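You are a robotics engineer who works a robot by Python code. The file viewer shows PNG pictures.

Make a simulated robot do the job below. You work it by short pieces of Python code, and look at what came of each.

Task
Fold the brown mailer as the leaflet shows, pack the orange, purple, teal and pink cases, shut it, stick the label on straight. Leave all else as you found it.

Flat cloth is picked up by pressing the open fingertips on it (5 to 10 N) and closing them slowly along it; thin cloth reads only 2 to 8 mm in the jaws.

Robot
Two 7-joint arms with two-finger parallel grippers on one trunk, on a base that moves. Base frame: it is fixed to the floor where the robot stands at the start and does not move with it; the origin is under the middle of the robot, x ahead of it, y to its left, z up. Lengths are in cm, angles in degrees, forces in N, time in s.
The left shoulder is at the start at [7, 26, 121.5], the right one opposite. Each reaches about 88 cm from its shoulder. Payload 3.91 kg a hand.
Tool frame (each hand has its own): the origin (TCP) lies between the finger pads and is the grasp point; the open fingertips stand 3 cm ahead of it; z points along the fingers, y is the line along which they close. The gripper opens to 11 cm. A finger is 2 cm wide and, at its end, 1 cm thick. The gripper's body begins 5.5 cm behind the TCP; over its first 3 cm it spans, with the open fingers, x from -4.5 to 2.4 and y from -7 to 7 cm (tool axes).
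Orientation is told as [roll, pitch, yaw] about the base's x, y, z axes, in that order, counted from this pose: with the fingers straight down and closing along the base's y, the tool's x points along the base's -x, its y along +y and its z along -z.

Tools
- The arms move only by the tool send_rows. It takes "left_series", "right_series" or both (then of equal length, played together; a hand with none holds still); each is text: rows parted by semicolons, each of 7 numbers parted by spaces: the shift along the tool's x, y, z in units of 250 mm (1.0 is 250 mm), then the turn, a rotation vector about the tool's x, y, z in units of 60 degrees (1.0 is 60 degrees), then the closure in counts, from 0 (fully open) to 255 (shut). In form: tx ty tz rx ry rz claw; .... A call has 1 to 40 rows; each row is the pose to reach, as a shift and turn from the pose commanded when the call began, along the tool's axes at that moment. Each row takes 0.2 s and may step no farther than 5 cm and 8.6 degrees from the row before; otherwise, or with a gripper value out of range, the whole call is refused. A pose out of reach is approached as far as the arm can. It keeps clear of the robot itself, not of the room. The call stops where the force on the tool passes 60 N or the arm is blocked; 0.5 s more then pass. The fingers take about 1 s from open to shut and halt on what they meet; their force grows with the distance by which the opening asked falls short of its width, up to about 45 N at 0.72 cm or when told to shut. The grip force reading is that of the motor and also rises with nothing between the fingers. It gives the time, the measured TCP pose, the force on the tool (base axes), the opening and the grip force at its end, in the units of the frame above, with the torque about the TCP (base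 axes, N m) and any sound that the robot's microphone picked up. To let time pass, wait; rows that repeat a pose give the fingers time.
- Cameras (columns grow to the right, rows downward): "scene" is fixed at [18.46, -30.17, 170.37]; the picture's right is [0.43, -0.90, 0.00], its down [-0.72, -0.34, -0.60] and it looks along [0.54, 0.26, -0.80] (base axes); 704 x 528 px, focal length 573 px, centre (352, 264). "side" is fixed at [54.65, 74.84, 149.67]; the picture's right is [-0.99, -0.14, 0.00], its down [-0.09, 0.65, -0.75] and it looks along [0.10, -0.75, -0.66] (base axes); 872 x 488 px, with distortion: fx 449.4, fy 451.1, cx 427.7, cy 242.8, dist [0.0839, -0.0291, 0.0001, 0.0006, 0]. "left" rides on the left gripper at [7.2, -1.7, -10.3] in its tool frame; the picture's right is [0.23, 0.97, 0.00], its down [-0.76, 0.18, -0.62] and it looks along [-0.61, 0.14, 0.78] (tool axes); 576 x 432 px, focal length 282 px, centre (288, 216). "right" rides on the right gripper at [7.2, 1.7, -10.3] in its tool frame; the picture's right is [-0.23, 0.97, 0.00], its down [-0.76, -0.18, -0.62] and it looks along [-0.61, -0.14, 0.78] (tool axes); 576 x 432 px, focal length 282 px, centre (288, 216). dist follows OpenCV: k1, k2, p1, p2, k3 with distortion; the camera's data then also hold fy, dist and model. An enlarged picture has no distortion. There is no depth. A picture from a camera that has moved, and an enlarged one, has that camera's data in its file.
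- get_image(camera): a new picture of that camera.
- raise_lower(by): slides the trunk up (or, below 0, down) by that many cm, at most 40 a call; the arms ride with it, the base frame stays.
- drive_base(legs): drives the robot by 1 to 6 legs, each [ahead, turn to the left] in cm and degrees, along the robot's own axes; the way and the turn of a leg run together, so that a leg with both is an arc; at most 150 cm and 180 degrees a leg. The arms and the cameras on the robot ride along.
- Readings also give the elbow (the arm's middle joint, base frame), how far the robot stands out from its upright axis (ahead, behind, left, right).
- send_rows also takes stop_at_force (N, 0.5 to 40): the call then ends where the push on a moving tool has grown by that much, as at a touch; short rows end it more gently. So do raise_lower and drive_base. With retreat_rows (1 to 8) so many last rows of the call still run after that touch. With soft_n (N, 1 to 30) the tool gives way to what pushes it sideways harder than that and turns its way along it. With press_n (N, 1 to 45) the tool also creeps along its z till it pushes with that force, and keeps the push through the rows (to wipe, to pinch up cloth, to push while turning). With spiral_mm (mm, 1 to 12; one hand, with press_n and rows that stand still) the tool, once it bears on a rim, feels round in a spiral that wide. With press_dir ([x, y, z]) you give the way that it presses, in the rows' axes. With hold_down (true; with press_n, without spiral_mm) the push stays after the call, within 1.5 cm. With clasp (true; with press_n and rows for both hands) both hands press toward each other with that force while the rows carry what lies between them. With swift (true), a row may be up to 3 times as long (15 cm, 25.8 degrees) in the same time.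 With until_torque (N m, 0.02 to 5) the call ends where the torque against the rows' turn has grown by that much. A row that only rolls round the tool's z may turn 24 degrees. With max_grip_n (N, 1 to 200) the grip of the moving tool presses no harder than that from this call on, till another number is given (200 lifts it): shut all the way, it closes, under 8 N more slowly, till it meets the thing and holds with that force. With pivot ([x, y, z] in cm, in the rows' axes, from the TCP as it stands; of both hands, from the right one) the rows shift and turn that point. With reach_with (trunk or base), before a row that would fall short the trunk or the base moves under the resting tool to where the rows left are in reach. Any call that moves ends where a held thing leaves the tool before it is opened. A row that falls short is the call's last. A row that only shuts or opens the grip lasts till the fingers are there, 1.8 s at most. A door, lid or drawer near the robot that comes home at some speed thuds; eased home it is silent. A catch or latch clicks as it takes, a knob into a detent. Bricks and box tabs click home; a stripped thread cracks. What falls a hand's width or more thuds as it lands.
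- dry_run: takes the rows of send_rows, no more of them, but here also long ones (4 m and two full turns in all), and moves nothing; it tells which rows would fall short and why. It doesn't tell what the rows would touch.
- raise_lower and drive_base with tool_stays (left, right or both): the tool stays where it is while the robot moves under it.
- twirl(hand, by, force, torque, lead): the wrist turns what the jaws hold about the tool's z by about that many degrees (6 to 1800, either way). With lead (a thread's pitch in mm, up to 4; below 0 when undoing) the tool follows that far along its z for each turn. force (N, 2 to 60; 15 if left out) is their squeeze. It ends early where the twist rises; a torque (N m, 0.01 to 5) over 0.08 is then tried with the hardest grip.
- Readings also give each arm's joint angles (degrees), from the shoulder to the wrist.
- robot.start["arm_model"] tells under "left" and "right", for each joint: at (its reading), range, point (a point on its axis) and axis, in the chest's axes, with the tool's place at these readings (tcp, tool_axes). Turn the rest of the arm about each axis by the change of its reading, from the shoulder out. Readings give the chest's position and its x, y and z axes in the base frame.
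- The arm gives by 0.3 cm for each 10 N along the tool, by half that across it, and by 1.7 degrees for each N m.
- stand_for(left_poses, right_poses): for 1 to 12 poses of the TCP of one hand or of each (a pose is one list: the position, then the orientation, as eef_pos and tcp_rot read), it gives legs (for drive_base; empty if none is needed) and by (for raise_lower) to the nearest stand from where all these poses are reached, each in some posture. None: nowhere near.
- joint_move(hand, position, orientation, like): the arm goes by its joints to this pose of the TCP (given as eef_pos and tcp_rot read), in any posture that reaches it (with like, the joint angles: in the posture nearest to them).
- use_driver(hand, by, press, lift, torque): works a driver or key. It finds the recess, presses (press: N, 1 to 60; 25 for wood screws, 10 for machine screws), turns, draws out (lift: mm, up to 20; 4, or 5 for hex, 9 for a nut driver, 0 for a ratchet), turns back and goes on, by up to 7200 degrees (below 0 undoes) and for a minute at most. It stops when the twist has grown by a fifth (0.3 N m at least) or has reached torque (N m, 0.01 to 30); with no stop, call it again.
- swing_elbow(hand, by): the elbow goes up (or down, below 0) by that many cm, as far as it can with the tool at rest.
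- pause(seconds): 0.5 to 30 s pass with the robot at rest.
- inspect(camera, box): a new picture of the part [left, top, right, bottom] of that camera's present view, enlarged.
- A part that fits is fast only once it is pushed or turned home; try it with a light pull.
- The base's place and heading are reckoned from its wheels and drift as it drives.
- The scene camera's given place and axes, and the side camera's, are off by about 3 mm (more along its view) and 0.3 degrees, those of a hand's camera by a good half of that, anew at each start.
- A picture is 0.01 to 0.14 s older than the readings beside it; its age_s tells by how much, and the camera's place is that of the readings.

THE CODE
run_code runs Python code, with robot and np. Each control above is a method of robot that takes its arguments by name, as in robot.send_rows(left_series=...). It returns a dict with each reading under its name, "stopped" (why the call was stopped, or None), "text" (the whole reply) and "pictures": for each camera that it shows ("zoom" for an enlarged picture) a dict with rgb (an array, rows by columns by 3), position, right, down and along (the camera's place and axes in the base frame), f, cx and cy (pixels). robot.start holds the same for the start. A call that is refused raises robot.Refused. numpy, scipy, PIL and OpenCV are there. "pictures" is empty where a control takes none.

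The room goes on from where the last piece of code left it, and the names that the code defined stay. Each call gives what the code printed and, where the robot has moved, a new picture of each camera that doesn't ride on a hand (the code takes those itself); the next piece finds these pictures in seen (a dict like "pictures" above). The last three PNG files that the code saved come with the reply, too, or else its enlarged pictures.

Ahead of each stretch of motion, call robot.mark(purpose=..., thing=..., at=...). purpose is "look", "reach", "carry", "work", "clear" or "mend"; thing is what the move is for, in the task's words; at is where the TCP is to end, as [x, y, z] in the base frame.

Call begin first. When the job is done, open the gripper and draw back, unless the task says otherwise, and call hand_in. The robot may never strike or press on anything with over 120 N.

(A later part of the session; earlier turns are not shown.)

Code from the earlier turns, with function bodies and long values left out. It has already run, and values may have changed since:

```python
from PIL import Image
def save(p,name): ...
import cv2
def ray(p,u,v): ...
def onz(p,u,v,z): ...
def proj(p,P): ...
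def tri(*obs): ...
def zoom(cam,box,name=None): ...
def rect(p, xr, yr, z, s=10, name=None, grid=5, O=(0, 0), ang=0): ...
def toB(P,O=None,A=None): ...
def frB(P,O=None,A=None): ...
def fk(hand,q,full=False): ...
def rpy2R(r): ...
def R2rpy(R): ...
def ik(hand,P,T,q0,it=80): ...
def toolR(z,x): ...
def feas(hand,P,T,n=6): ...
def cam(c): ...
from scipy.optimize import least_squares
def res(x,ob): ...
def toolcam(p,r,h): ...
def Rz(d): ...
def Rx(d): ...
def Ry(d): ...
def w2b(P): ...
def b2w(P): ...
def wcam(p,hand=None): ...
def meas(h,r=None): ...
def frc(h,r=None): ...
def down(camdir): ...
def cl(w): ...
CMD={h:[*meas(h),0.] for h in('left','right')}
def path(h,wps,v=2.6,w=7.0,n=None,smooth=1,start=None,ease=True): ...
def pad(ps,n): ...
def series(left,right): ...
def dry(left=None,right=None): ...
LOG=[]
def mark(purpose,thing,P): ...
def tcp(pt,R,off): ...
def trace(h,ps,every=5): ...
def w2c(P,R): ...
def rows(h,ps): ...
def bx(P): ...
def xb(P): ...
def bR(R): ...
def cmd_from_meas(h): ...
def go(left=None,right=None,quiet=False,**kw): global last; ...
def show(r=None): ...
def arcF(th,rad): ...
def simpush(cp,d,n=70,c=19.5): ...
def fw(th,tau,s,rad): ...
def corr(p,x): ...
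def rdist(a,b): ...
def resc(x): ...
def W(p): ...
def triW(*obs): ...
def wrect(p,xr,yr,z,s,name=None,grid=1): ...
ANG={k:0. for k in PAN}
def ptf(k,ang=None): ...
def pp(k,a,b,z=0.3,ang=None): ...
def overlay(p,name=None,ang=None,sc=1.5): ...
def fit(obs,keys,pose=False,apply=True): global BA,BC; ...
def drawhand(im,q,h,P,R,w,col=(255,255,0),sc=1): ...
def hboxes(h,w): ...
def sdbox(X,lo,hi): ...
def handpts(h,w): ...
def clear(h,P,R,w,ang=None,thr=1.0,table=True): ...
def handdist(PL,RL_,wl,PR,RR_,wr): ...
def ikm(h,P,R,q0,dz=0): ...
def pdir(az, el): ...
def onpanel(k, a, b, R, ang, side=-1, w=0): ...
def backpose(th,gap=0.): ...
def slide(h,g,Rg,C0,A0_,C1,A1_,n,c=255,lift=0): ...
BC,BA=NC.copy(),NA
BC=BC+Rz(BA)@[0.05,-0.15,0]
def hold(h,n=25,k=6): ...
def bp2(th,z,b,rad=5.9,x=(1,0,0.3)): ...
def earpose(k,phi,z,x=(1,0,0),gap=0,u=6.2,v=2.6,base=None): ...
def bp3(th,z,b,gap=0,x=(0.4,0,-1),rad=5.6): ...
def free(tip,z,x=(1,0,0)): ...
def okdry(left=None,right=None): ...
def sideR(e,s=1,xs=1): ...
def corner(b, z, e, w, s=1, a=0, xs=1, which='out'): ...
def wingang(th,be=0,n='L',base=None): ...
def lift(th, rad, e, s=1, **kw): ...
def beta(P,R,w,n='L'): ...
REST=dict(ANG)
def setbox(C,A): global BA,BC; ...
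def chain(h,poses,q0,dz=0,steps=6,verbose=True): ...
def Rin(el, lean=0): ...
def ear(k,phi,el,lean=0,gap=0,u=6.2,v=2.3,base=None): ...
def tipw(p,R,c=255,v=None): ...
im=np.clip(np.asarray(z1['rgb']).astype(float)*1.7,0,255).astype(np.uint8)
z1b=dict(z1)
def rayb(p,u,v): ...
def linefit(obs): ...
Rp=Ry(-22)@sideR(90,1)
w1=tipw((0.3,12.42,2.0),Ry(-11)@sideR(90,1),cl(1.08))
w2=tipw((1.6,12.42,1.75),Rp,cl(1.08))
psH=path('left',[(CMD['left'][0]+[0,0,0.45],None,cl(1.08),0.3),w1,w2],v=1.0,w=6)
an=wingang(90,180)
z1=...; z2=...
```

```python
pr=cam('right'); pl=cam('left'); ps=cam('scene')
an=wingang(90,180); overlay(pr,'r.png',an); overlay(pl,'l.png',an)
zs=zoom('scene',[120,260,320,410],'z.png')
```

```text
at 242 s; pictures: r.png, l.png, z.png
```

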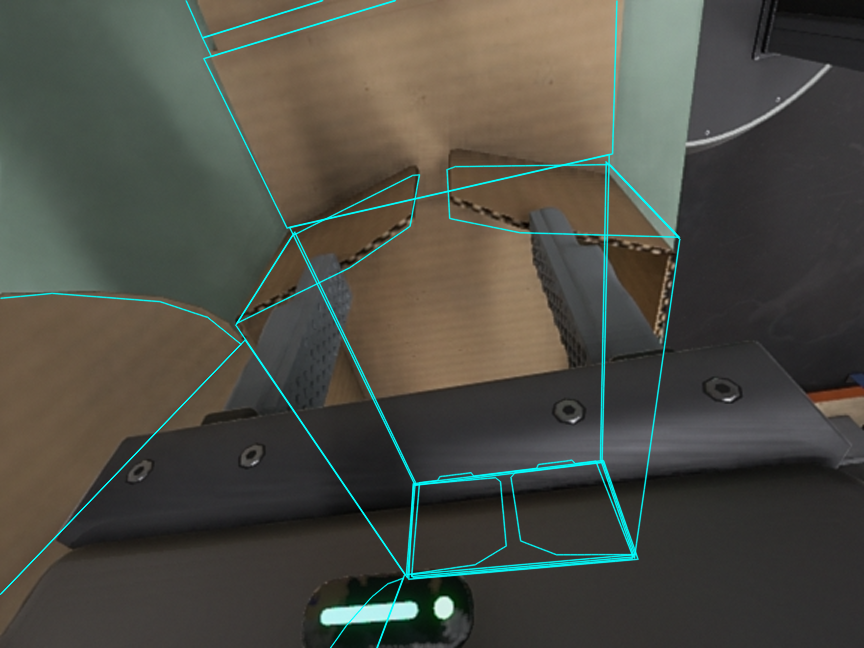

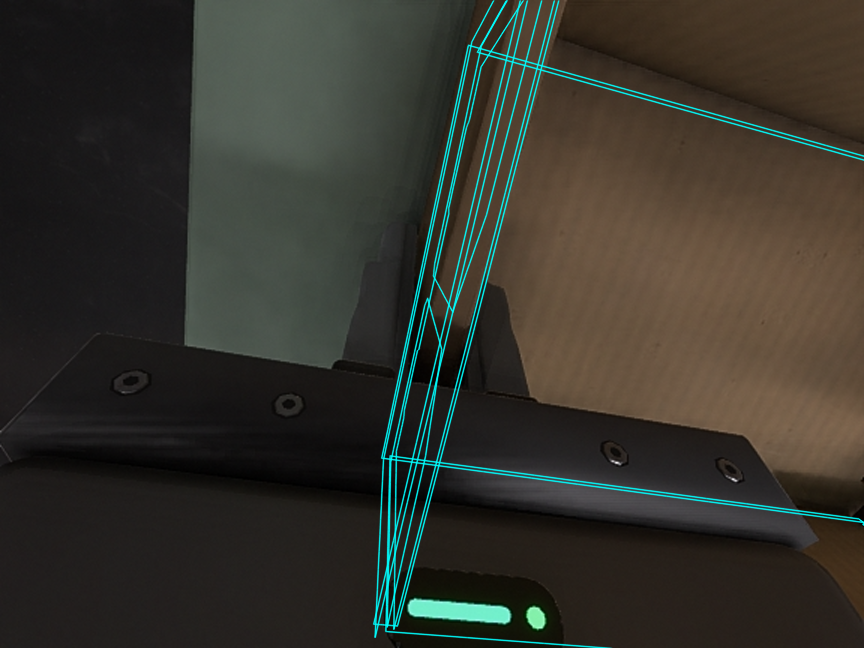

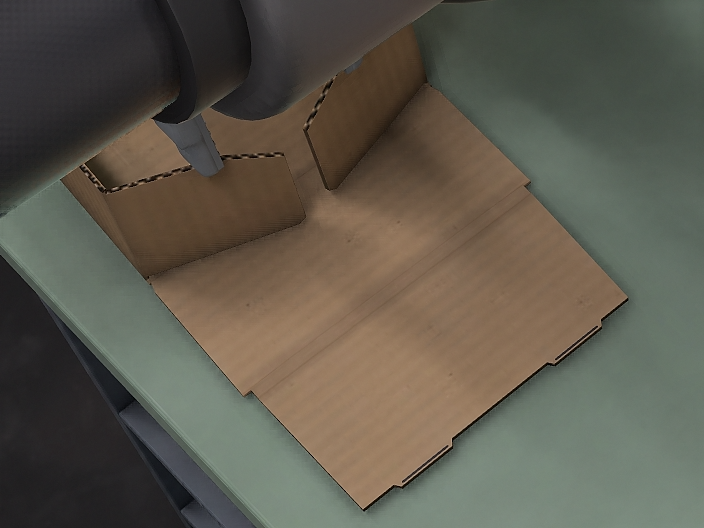

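```python
ANG.update(wingang(90,180))
obs=[(zs,'inR',(-7.55,-28.85),(364,508)),(zs,'inR',(7.55,-28.85),(628,297)),(zs,'outR',(-8.25,-20.65),(244,395)),(zs,'outR',(8.25,-20.65),(530,181)),(zs,'outR',(-8.25,-12.85),(149,281)),(zs,'outR',(8.25,-12.85),(429,85)),
 (pl,'floor',(7.97,12.05),(563/1.5,40/1.5)),(pr,'outR',(8.25,-12.85),(293/1.5,226/1.5)),(pr,'outR',(-8.25,-12.85),(616/1.5,166/1.5))]
print(BC,BA); fit(obs,[],pose=True); show()
overlay(pl,'l.png'); overlay(pr,'r.png')
z1b=dict(z1); z1b['rgb']=np.clip(np.asarray(z1['rgb']).astype(float)*1.9,0,255).astype(np.uint8); overlay(z1b,'z1.png',None,1.2)
```

```text
[-9.36783636 10.16238826  0.        ] -0.44878305907049376
{'a': np.float64(-8.78), 'b': np.float64(10.08), 'rot': np.float64(-3.13)} res [0.25 0.27 0.17 0.21 0.34 0.28 1.78 0.56 0.33]
left box [-1.   12.76  3.99] err [-0.14  0.04  0.55] rerr [ 0.   1.1 -0.1] F [-2.8  2.5 19. ] T [-0.01  0.85  0.07] w 1.15 gf 4.2 q [77, 33, -124, 113, -48, -46, -19]
   mean F [-1.72  2.83 14.98]
right box [  0.24 -13.45  10.46] err [-0.06 -0.04  0.47] rerr [ 0.2 -0.6  0. ] F [ 2.  -0.1 14.7] T [-0.01  0.05  0.05] w 6.78 gf 0.1 q [83, 2, -112, 95, -68, -9, 93]
   mean F [ 1.21  0.2  14.75]
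t 242.4 chest z 137.55 stopped:  []
at 242 s; pictures: l.png, r.png, z1.png
```

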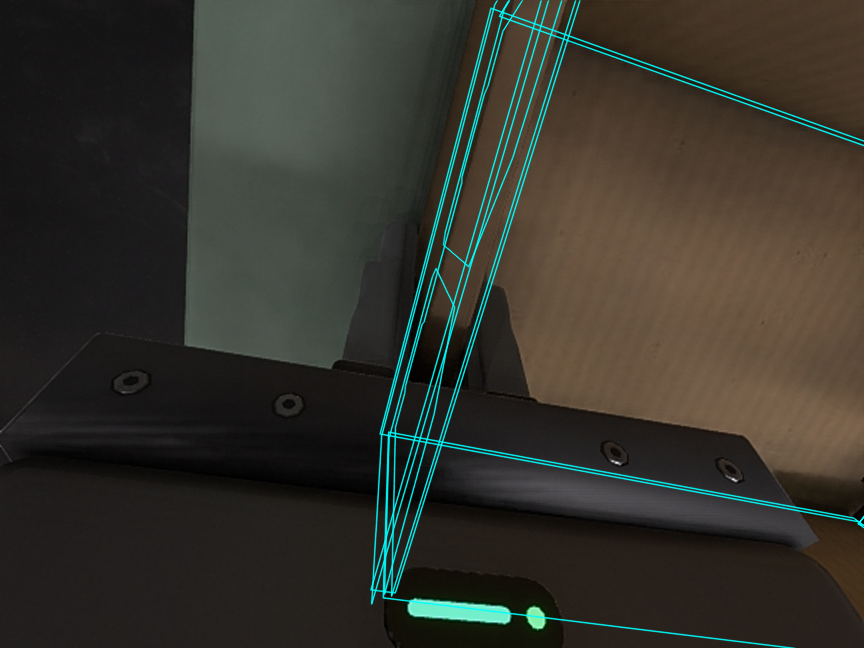

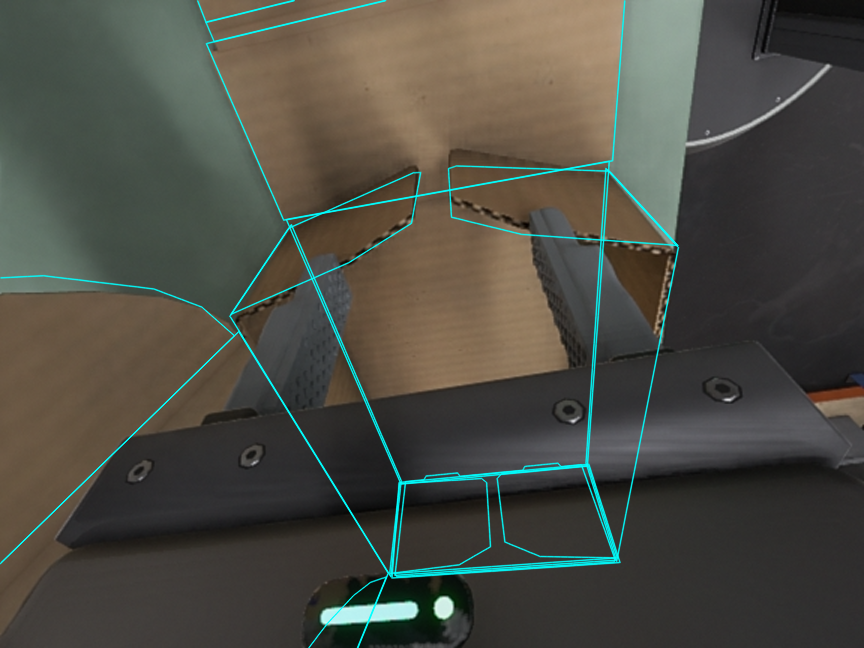

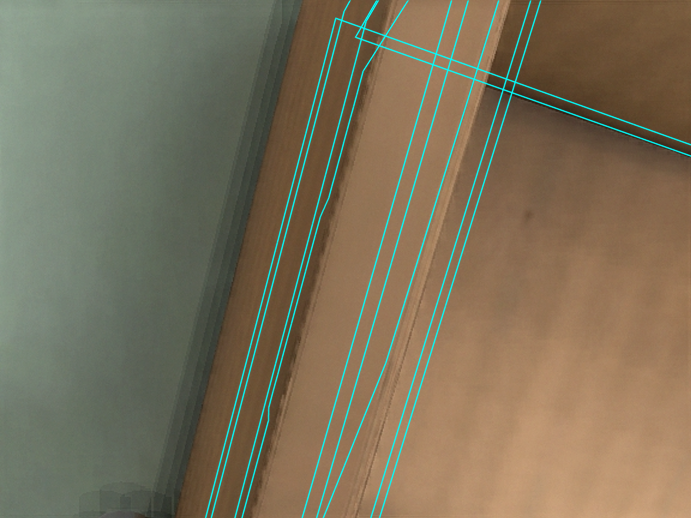

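```python
def fit2(obs,keys,pose=True,apply=True):
    global BC,BA
    def f(x):
        an=dict(ANG);an.update(zip(keys,x)); C=np.array([x[-3],x[-2],0]) if pose else BC; A=x[-1] if pose else BA; r=[]
        T=lambda k,ab: C+Rz(A)@pp(k,*ab[:2],ab[2] if len(ab)>2 else 0.3,an)
        for ob in obs:
            o,d=ray(W(ob[0]),*ob[-1]); d=d/np.linalg.norm(d); X=T(ob[1],ob[2])-o
            if len(ob)==4: r+=list(X-d*(X@d))
            else:
                n=np.cross(d,T(ob[1],ob[3])-o-X); n/=np.linalg.norm(n); r+=list(n*(X@n))
        return np.array(r)
    s=least_squares(f,[ANG[k] for k in keys]+([BC[0],BC[1],BA] if pose else []))
    print({k:float(v) for k,v in zip(keys+['a','b','rot'],s.x.round(2))},'res',np.linalg.norm(s.fun.reshape(-1,3),axis=1).round(2))
    if apply:
        ANG.update(zip(keys,s.x))
        if pose: BC=np.array([s.x[-3],s.x[-2],0]);BA=float(s.x[-1])
obs2=[o for o in obs if o[0] is not pl]+[(pl,'floor',(7.97,12),(7.97,-12),(563/1.5,40/1.5)),(pl,'floor',(7.97,12),(7.97,-12),(860/1.5,150/1.5)),(z1,'floor',(8,12.98,0.1),(-8,12.98,0.1),(250,2)),(z1,'floor',(8,12.98,0.1),(-8,12.98,0.1),(147,430))]
fit2(obs2,[]); show(); overlay(z1b,'z1.png',None,1.2); overlay(pr,'r.png')
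for nm,uvs in(('outer top',[(325,2),(211,430)]),('inner top',[(425,2),(304,430)])):
    for uv in uvs:
        o,d=rayb(z1,*uv); print(nm,[(zz,(o+d*(zz-o[2])/d[2]).round(2)[:2].tolist()) for zz in(8.1,8.4)])
```

```text
{'a': -8.87, 'b': 10.37, 'rot': -2.65} res [0.06 0.13 0.08 0.18 0.21 0.02 0.36 0.2  0.14 0.1  0.04 0.02]
left box [-0.79 12.48  3.99] err [-0.14  0.04  0.55] rerr [ 0.   1.1 -0.1] F [-2.8  2.5 19. ] T [-0.01  0.85  0.07] w 1.15 gf 4.2 q [77, 33, -124, 113, -48, -46, -19]
   mean F [-1.72  2.83 14.98]
right box [  0.23 -13.73  10.46] err [-0.06 -0.04  0.47] rerr [ 0.2 -0.6  0. ] F [ 2.  -0.1 14.7] T [-0.01  0.05  0.05] w 6.78 gf 0.1 q [83, 2, -112, 95, -68, -9, 93]
   mean F [ 1.21  0.2  14.75]
t 242.4 chest z 137.55 stopped:  []
outer top [(8.1, [5.55, 12.99]), (8.4, [5.43, 13.03])]
outer top [(8.1, [1.83, 12.99]), (8.4, [1.84, 13.03])]
inner top [(8.1, [5.79, 12.14]), (8.4, [5.66, 12.21])]
inner top [(8.1, [2.05, 12.08]), (8.4, [2.06, 12.16])]
at 242 s; pictures: z1.png, r.png
```

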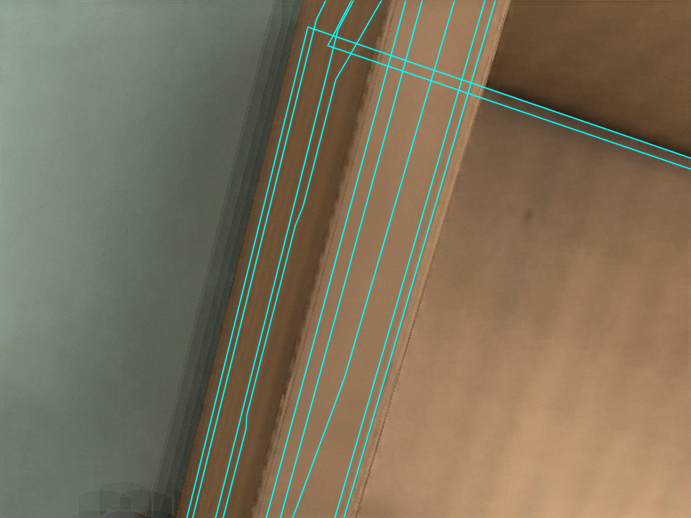

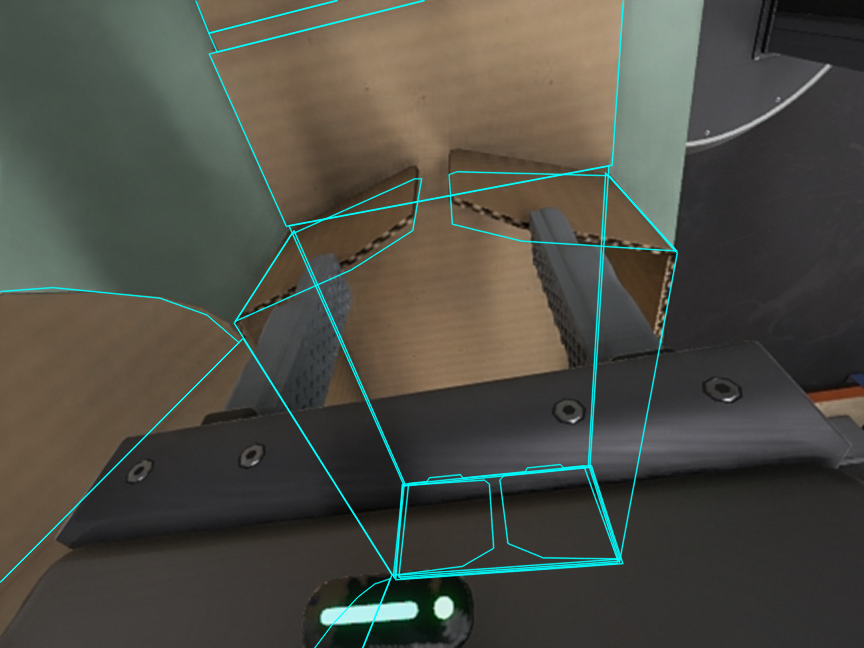

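```python
P,R,c=CMD['left']; Rn=bR(Ry(-22)@sideR(90,1)); pb=xb(P); Pn=bx((pb[0],12.5,pb[2]))
psI=pad(path('left',[(Pn,Rn,cl(0.6))],n=3,ease=False),8)
r=go(psI,press_n=18,press_dir=[float(x) for x in R.T@[0,0,-1.]])
print(r['text'][:120]); z1=zoom('left',[230,0,430,150],'z1.png')
```

```text
left box [-0.8  12.43  4.17] err [-0.12  0.04  0.55] rerr [0.2 1.2 0.3] F [-1.6  2.2 19.1] T [0.06 0.79 0.2 ] w 0.91 gf 25.1 q [77, 33, -124, 113, -47, -45, -22]
   mean F [-2.17  2.62 17.72]
right box [  0.22 -13.76  10.45] err [-0.07 -0.07  0.46] rerr [ 0.2 -0.6  0. ] F [ 0.4 -0.1 15. ] T [-0.04  0.01  0.04] w 6.77 gf 0.1 q [83, 2, -112, 95, -68, -9, 93]
   mean F [ 0.8  -0.58 14.9 ]
t 244.2 chest z 137.54 stopped:  []
t: 244.2
left_eef_pos: [62.8, 39.77, 90.22]
left_tcp_rot: [-0.2, 20.8, 159.6]
left_ft_force: [-0.8, 2.6, 19.1]
left_mean
at 244 s; pictures: scene, side, z1.png
```

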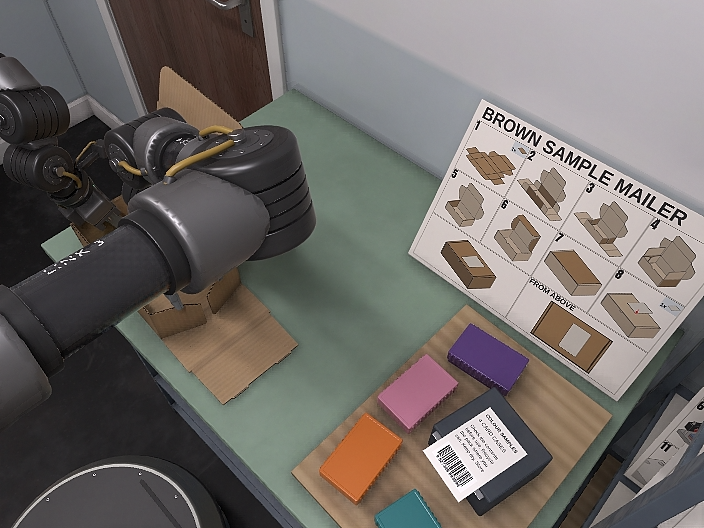

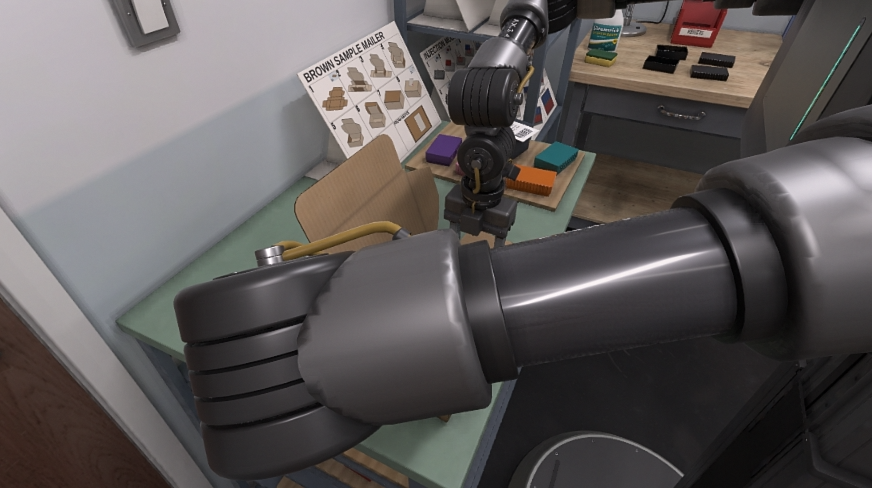

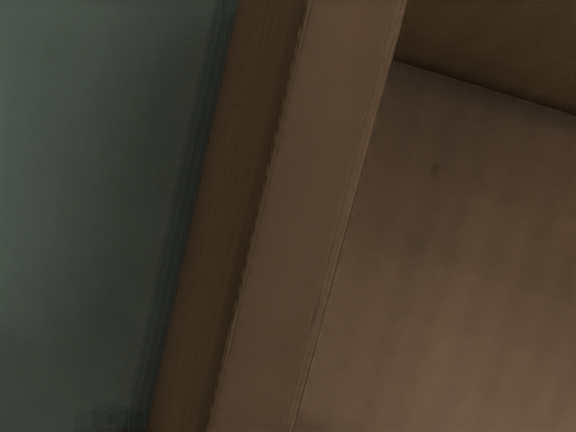

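```python
REST.update(outL=90,topL=90,inL=90,efL=90,ebL=90,back=89,front=90,efR=72,ebR=76); ANG.update(REST)
PR=meas('right')[0]-[0,0,0.45]; CMD['right'][0]=PR
wp=[(PR+[0,0,3.5],None,None,1.8),tipw((-1,-20,12),Rx(18)@down(305),cl(3)),tipw((-0.5,-29.5,8),Rx(42)@down(345),255),tipw((0,-32,3.2),sideR(38,-1),255)]
psJ=path('right',wp)
for P,R,c_ in psJ: print(xb(P+3*R[:,2]).round(1),P.round(1),round(11*(1-c_/255),1),clear('right',P,R,11*(1-c_/255),REST,2.5))
X=handpts('right',0)@psJ[-1][1].T+psJ[-1][0]; m=X[:,1]<-32; print('lowest over tray',X[m][:,2].min(), X[X[:,1]<-35][:,2].min())
if okdry(None,psJ):
    mark('reach','brown mailer: right side wall',psJ[-1][0])
    r=go(None,psJ)
    zs=zoom('scene',[60,180,200,285],'z.png')
```

```text
[  0.2 -13.8   7.7] [-9.3 -3.4 10.7] 6.8 {'efR': (0.1, 'tip+'), 'ebR': (-0.0, 'tip-')}
[  0.2 -13.8   8.9] [-9.3 -3.4 11.9] 6.8 {'efR': (1.3, 'tip+'), 'ebR': (1.2, 'tip-')}
[  0.2 -14.1  10.1] [-9.4 -3.7 13.1] 6.8 {'ebR': (2.5, 'tip-')}
[  0.  -14.9  10.7] [-9.6 -4.7 13.7] 6.1 {}
[ -0.2 -16.   11. ] [-9.9 -6.  14. ] 5.4 {}
[ -0.4 -17.1  11.3] [-10.1  -7.2  14.2] 4.7 {}
[ -0.6 -18.3  11.6] [-10.4  -8.5  14.5] 4.0 {}
[ -0.8 -19.4  11.7] [-10.7  -9.9  14.6] 3.4 {}
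[ -0.9 -20.7  11.6] [-10.8 -11.3  14.4] 2.8 {}
[ -0.8 -22.   11.1] [-10.8 -12.8  13.9] 2.3 {}
[ -0.7 -23.4  10.5] [-10.8 -14.3  13.2] 1.9 {}
[ -0.6 -24.8   9.9] [-10.8 -15.9  12.5] 1.5 {}
[ -0.6 -26.2   9.3] [-10.8 -17.4  11.8] 1.0 {}
[ -0.5 -27.6   8.8] [-10.8 -19.   11.1] 0.6 {}
[ -0.5 -28.9   8. ] [-10.8 -20.5  10.3] 0.2 {}
[ -0.4 -30.1   6.7] [-10.7 -21.7   8.8] 0.0 {}
[ -0.2 -31.    5.1] [-10.6 -22.8   7.1] 0.0 {}
[ -0.1 -31.6   3.9] [-10.5 -23.6   5.8] 0.0 {}
[ -0.  -32.    3.2] [-10.5 -24.    5. ] 0.0 {'table': 2.4}
lowest over tray 4.864953457698268 6.711937883675242
left box [-0.78 12.41  4.17] err [-0.1   0.01  0.55] rerr [0.2 1.3 0.1] F [-3.2  3.  18.8] T [0.04 0.69 0.01] w 0.91 gf 24.9 q [76, 33, -124, 113, -46, -45, -22]
right box [  0.08 -34.42   4.71] err [ 0.08 -0.06 -0.34] rerr [ 0.2 -0.5 -0.1] F [ 0.6 -0.3 -0.1] T [0.02 0.05 0.04] w 0.0 gf 31.7 q [63, 53, -115, 94, -11, 22, -49]
t 248.9 chest z 137.7 stopped:  []
at 249 s; pictures: scene, side, z.png
```

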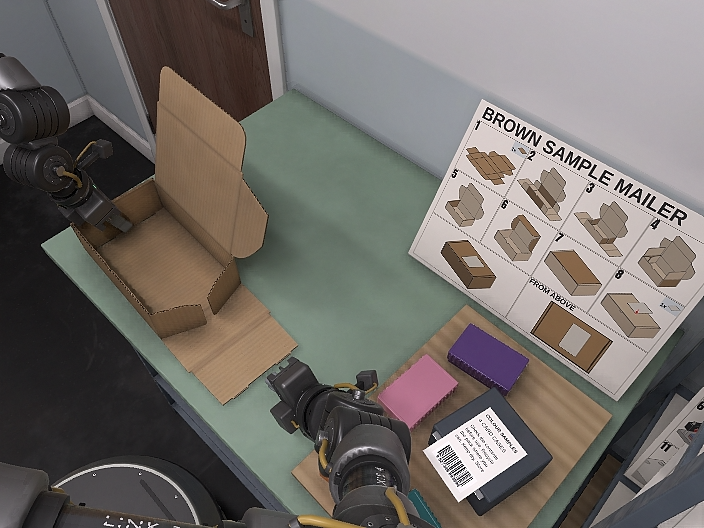

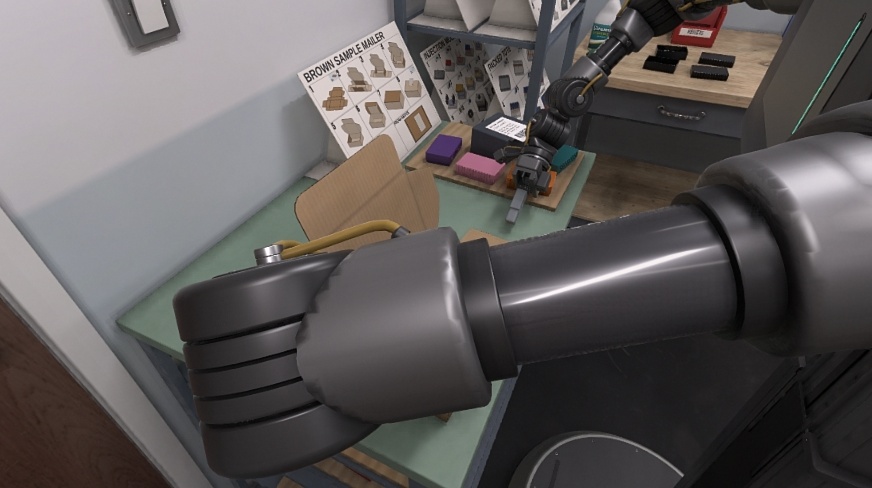

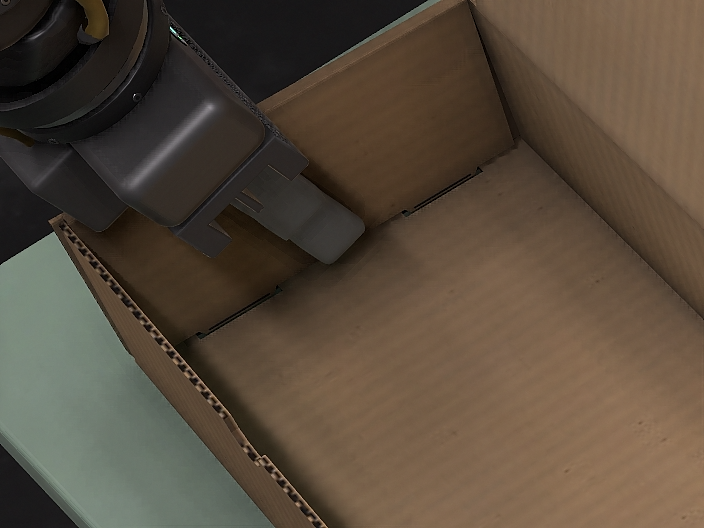

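```python
def bright(p,g=1.7,sc=1):
    q=dict(p); q['rgb']=np.clip(np.asarray(p['rgb']).astype(float)*g,0,255).astype(np.uint8); return q
zs=zoom('scene',[85,190,175,258]); 
im=bright(zs,1.8)['rgb']; Image.fromarray(cv2.resize(im,None,fx=1.8,fy=1.8,interpolation=cv2.INTER_CUBIC)).save('z.png')
pr=cam('right'); save(pr,'r.png')
```

```text
at 249 s; pictures: z.png, r.png
```

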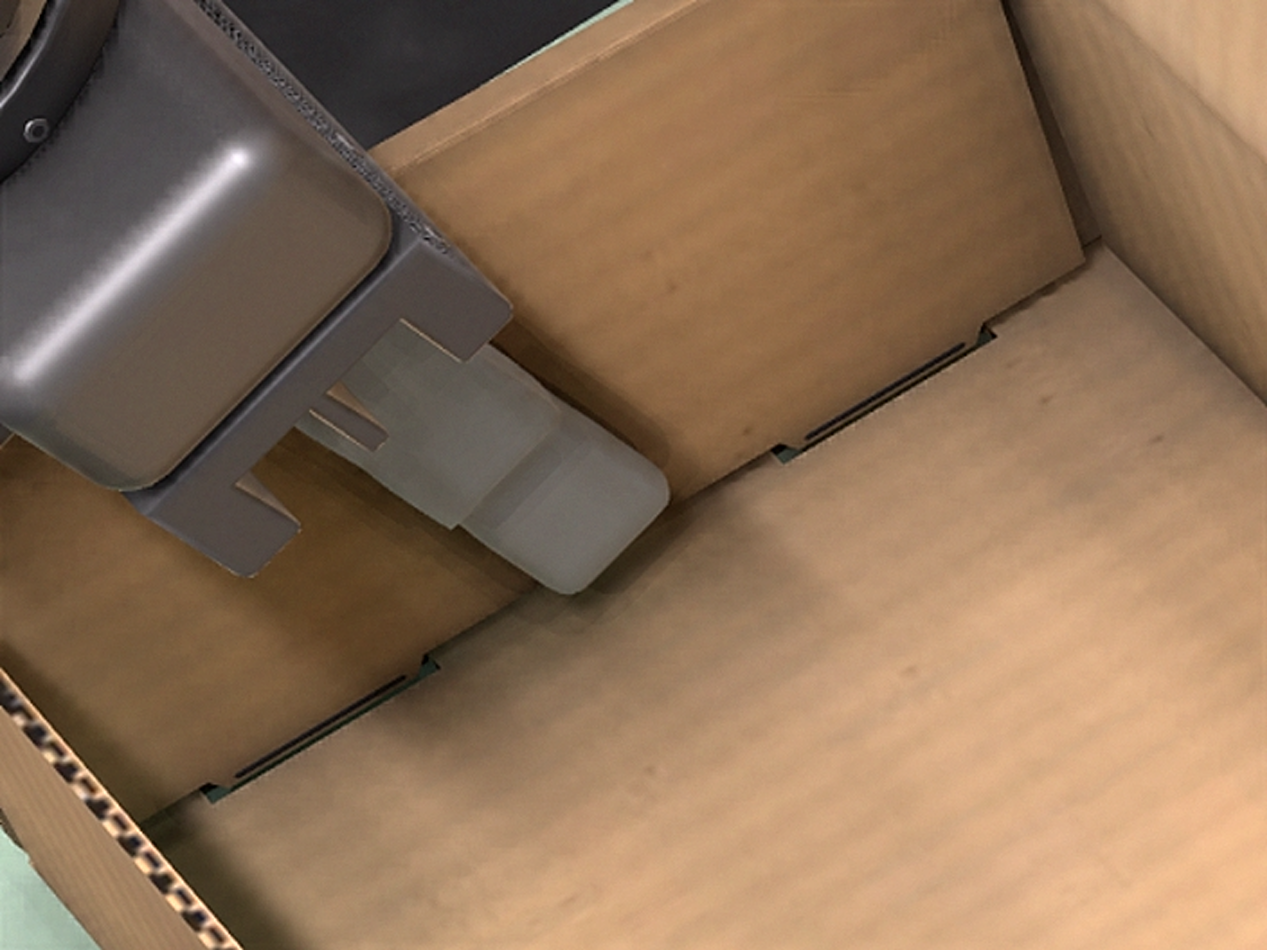

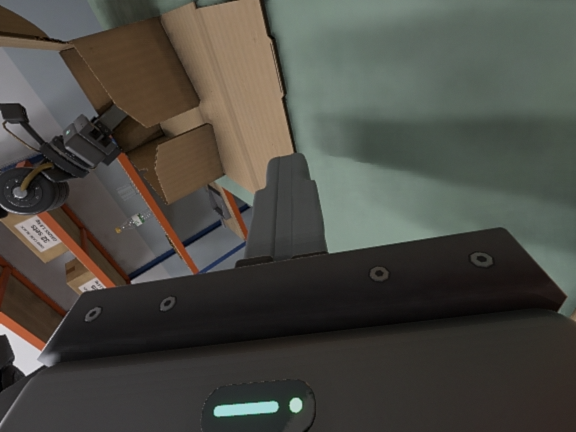

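```python
Rn=bR(Rx(5)@Ry(-22)@sideR(90,1)); print((Rz(-BA)@Rn)[:,2].round(3))
pb=xb(meas('left')[0]); Pn=bx((pb[0],12.57,4.2))
psK=path('left',[(Pn,Rn,cl(1.75),0.25)],n=3,ease=False,smooth=0)+[(Pn,Rn,cl(1.35))]*3
mark('work','brown mailer: left inner wall',Pn)
r=go(psK)
zs=zoom('scene',[85,190,175,258]); Image.fromarray(cv2.resize(bright(zs,1.8)['rgb'],None,fx=1.8,fy=1.8,interpolation=cv2.INTER_CUBIC)).save('z0.png')
P,R,c=CMD['left']
r=go([(P,R,c)]*7,press_n=20,press_dir=[float(x) for x in R.T@[0,0,-1.]])
zs=zoom('scene',[85,190,175,258]); Image.fromarray(cv2.resize(bright(zs,1.8)['rgb'],None,fx=1.8,fy=1.8,interpolation=cv2.INTER_CUBIC)).save('z.png')
```

```text
[ 0.375  0.081 -0.924]
left box [-0.66 12.39  4.13] err [ 0.12 -0.18 -0.07] rerr [-0.2  1.  -0.4] F [-1.9 -0.3  4.2] T [-0.12  0.39  0.01] w 1.41 gf 2.4 q [77, 29, -125, 113, -54, -47, -16]
   mean F [-0.31 -0.71  4.83]
right box [  0.17 -34.27   4.59] err [ 0.18  0.08 -0.46] rerr [ 0.2 -0.4 -0.1] F [ 1.  -0.9 -0.9] T [ 0.03 -0.   -0.01] w 0.0 gf 31.7 q [63, 53, -115, 94, -11, 22, -49]
   mean F [-0.17 -0.01 -0.44]
t 251.1 chest z 137.66 stopped:  ['heard: click, click']
left box [-0.74 12.48  3.9 ] err [-0.12  0.01  0.55] rerr [0. 0. 0.] F [-1.5  1.6 19.4] T [-0.18  0.98  0.02] w 1.41 gf 2.4 q [77, 30, -124, 112, -53, -46, -17]
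   mean F [-0.66  1.24 16.38]
right box [  0.06 -34.38   4.51] err [ 0.06 -0.02 -0.54] rerr [ 0.2 -0.4 -0.1] F [0.4 0.9 0.8] T [0.02 0.01 0.01] w 0.0 gf 31.5 q [63, 53, -115, 94, -11, 22, -49]
   mean F [-0.31 -0.02 -0.12]
t 252.7 chest z 137.58 stopped:  []
at 253 s; pictures: scene, side, z0.png, z.png
```

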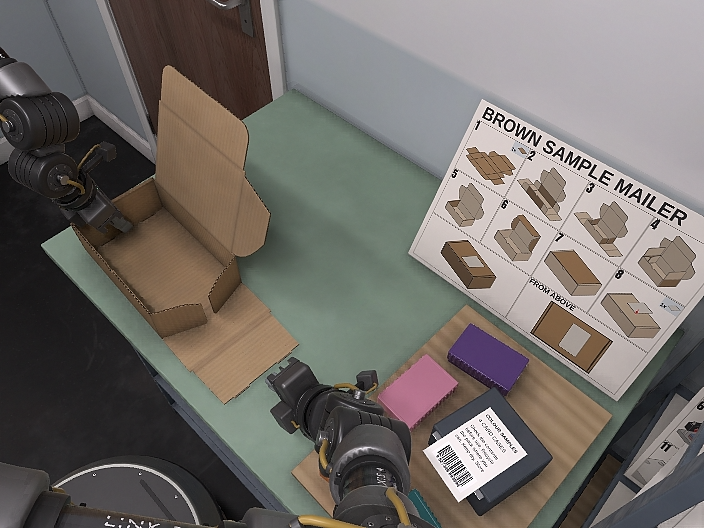

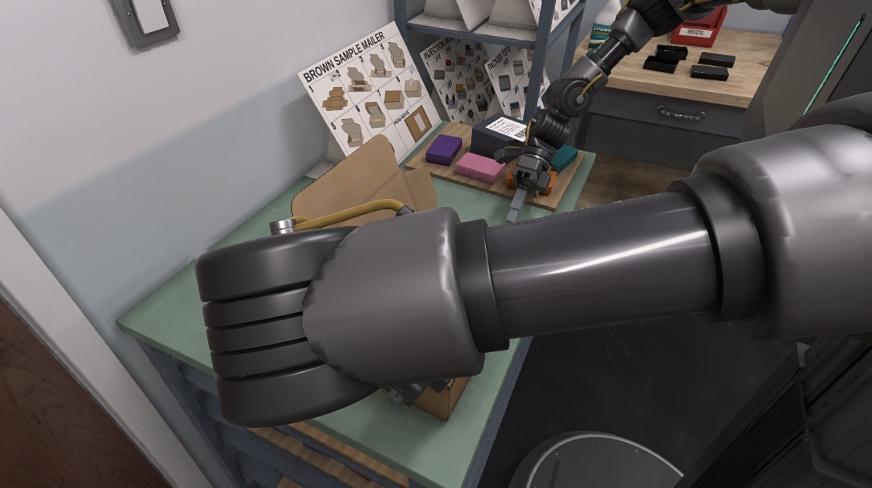

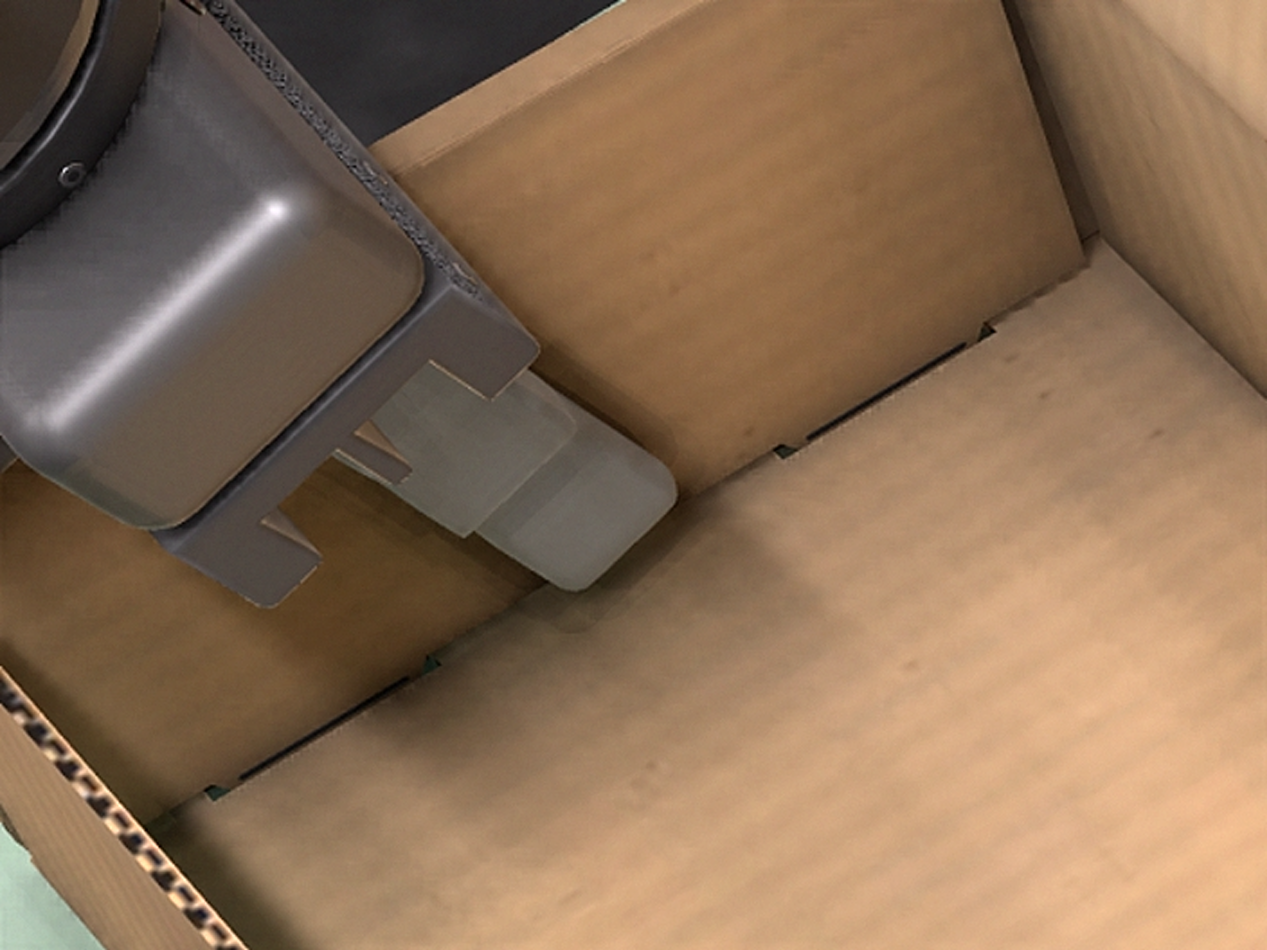

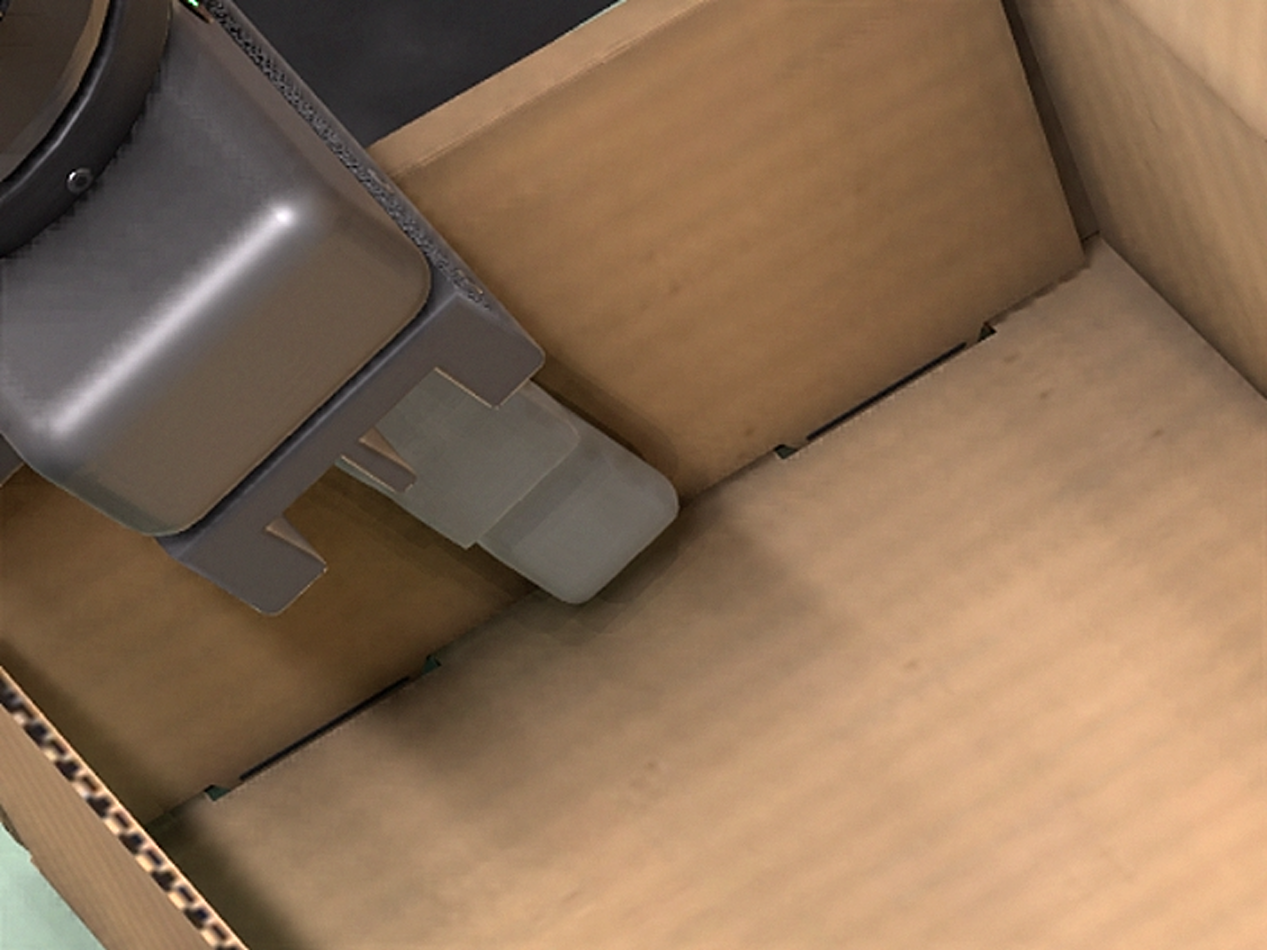

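```python
pb=xb(meas('left')[0]); gL=np.array([pb[0],12.46,3.95]); RgL=Rx(-2.5)@Ry(-22)@sideR(90,1); PIV=np.array([0,13.05,0.05])
def Ltilt(th,c=cl(1.3)): return (bx(PIV+Rx(-th)@(gL-PIV)),bR(Rx(-th)@RgL),c)
cL=CMD['left'][2]
psL=path('left',[Ltilt(0,cL),Ltilt(3,cL),Ltilt(6,cL)],w=2.5)
CMD['right'][0]=CMD['right'][0]-[0,0,0.4]
psR=path('right',[tipw((0,-31.2,1.7),sideR(36,-1),255)],n=len(psL))
print(len(psL),clear('right',*psR[-1][:2],0,REST,2))
X=handpts('right',0)@psR[-1][1].T+psR[-1][0]; print('lowest over tray',X[X[:,1]<-31.5][:,2].min(), X[X[:,1]<-34][:,2].min())
pr=cam('right')
for nm,uv in(('orange',[(364,415),(402,438),(357,497),(320,470)]),('pink',[(427,353),(459,380),(412,424),(378,396)])):
    print(nm,[onz(W(seen['scene']),*p,4.6).round(1)[:2].tolist() for p in uv])
```

```text
8 {'table': 0.8}
lowest over tray 2.9664556549875303 4.729811411864949
orange [[-5.4, -36.1], [-4.2, -42.3], [-14.4, -43.1], [-15.3, -37.1]]
pink [[8.6, -36.4], [8.4, -42.7], [-1.7, -42.0], [-1.8, -35.6]]
at 253 s; pictures: none, as the robot has not moved
```

```python
def traydist(P,R,w=0):
    X=handpts('right',w)@R.T+P
    return round(float(sdbox(X,(-16,-56,0),(22,-35.5,4.7)).min()),1),round(float(sdbox(X,(-20,-62,0),(26,-32,1.8)).min()),1)
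psR=path('right',[tipw((0,-31.0,1.7),sideR(39,-1),255)],n=len(psL)); print(traydist(*psR[-1][:2]))
if okdry(psL,psR):
    mark('work','brown mailer: right side wall',psR[-1][0])
    r=go(psL,psR,stop_at_force=15)
    pr=cam('right'); save(pr,'r.png'); zs=zoom('scene',[120,260,320,410],'z.png')
```

```text
(1.3, 1.4)
left box [-0.46 12.58  4.23] err [0.01 0.01 0.07] rerr [-0.6  0.3  0.5] F [1.5 0.8 2.6] T [-0.03  0.22 -0.06] w 1.34 gf 0.1 q [77, 32, -124, 113, -49, -46, -20]
right box [  0.25 -34.08   4.11] err [0. 0. 0.] rerr [ 0.2 -0.4 -0. ] F [-0.4  0.3 -0.1] T [-0.06 -0.02  0.01] w 0.0 gf 31.2 q [63, 52, -115, 94, -11, 22, -49]
t 254.0 chest z 137.72 stopped: stopped in row 4 (left hand): the held thing left the tool; the commanded pose is now the measured one []
at 254 s; pictures: scene, side, r.png, z.png
```

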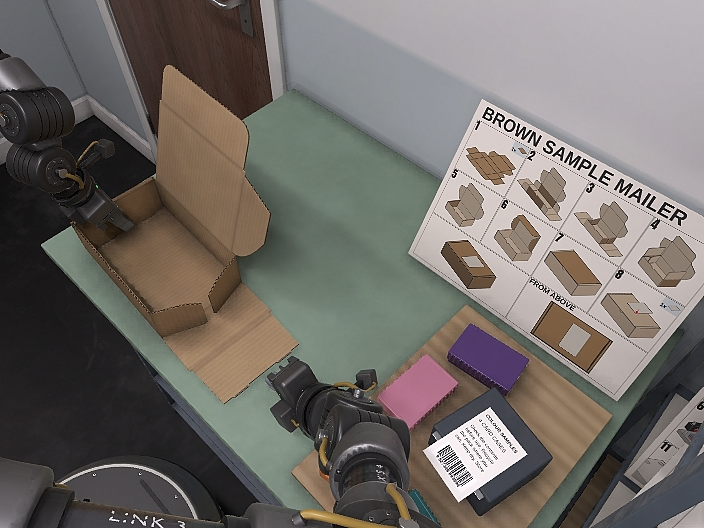

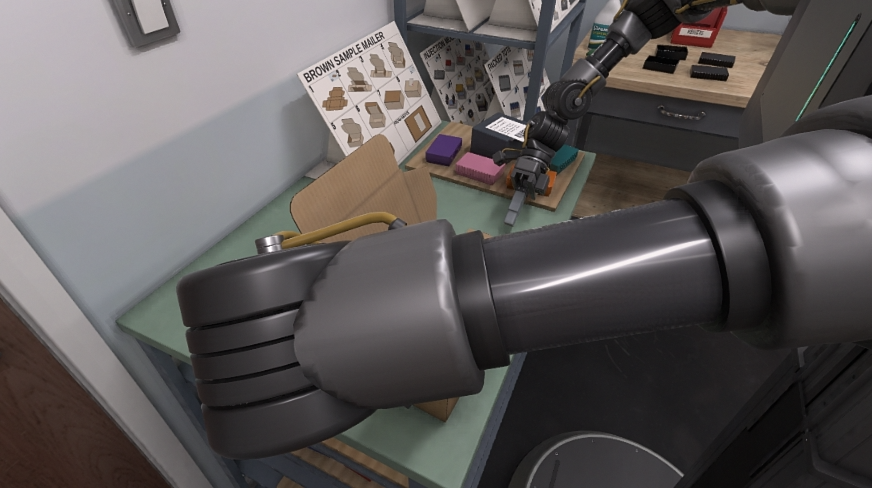

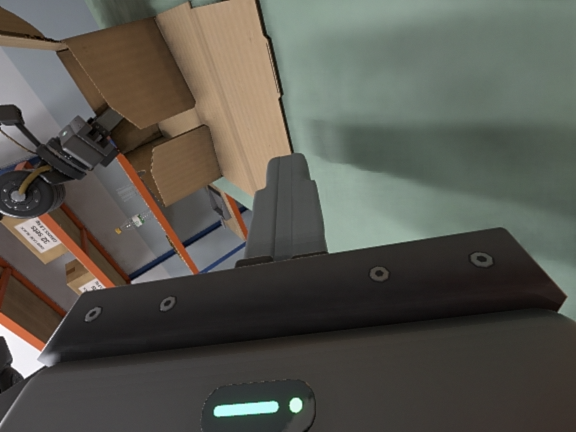

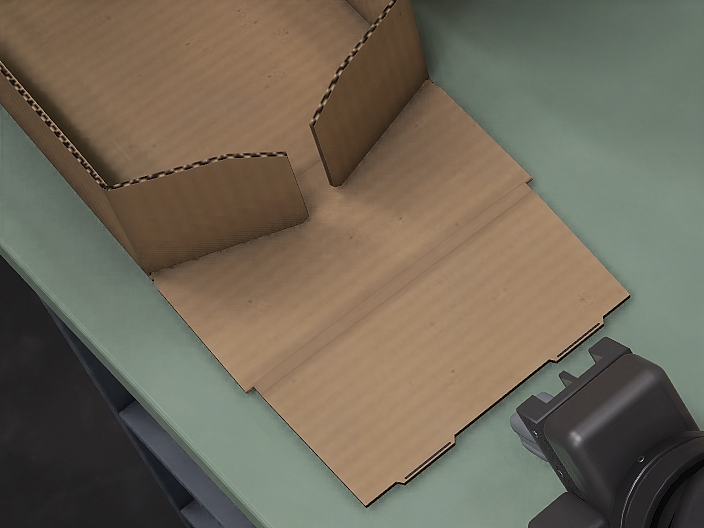

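```python
psL=path('left',[Ltilt(0,cL),Ltilt(3,cL),Ltilt(6.5,cL)],w=2.2)
psR=path('right',[tipw((0,-30.8,1.7),sideR(39,-1),255)],n=len(psL)); print(len(psL),traydist(*psR[-1][:2]))
if okdry(psL,psR):
    r=go(psL,psR)
    pr=cam('right'); save(pr,'r.png'); zs=zoom('scene',[120,240,340,405],'z.png')
```

```text
8 (1.5, 1.5)
left box [-0.71 12.95  4.19] err [0.03 0.04 0.2 ] rerr [-0.1  0.5  1. ] F [ 2.3 -1.   8.2] T [0.14 0.66 0.07] w 1.34 gf 0.2 q [74, 42, -122, 114, -30, -42, -36]
right box [ -0.19 -33.28   3.71] err [-0.2  -0.14  0.12] rerr [ 0.4 -0.3 -0.1] F [ 0.3 -0.   0. ] T [-0.02 -0.01 -0.01] w 0.0 gf 31.6 q [62, 51, -115, 95, -11, 19, -49]
t 256.6 chest z 137.8 stopped:  []
at 257 s; pictures: scene, side, r.png, z.png
```

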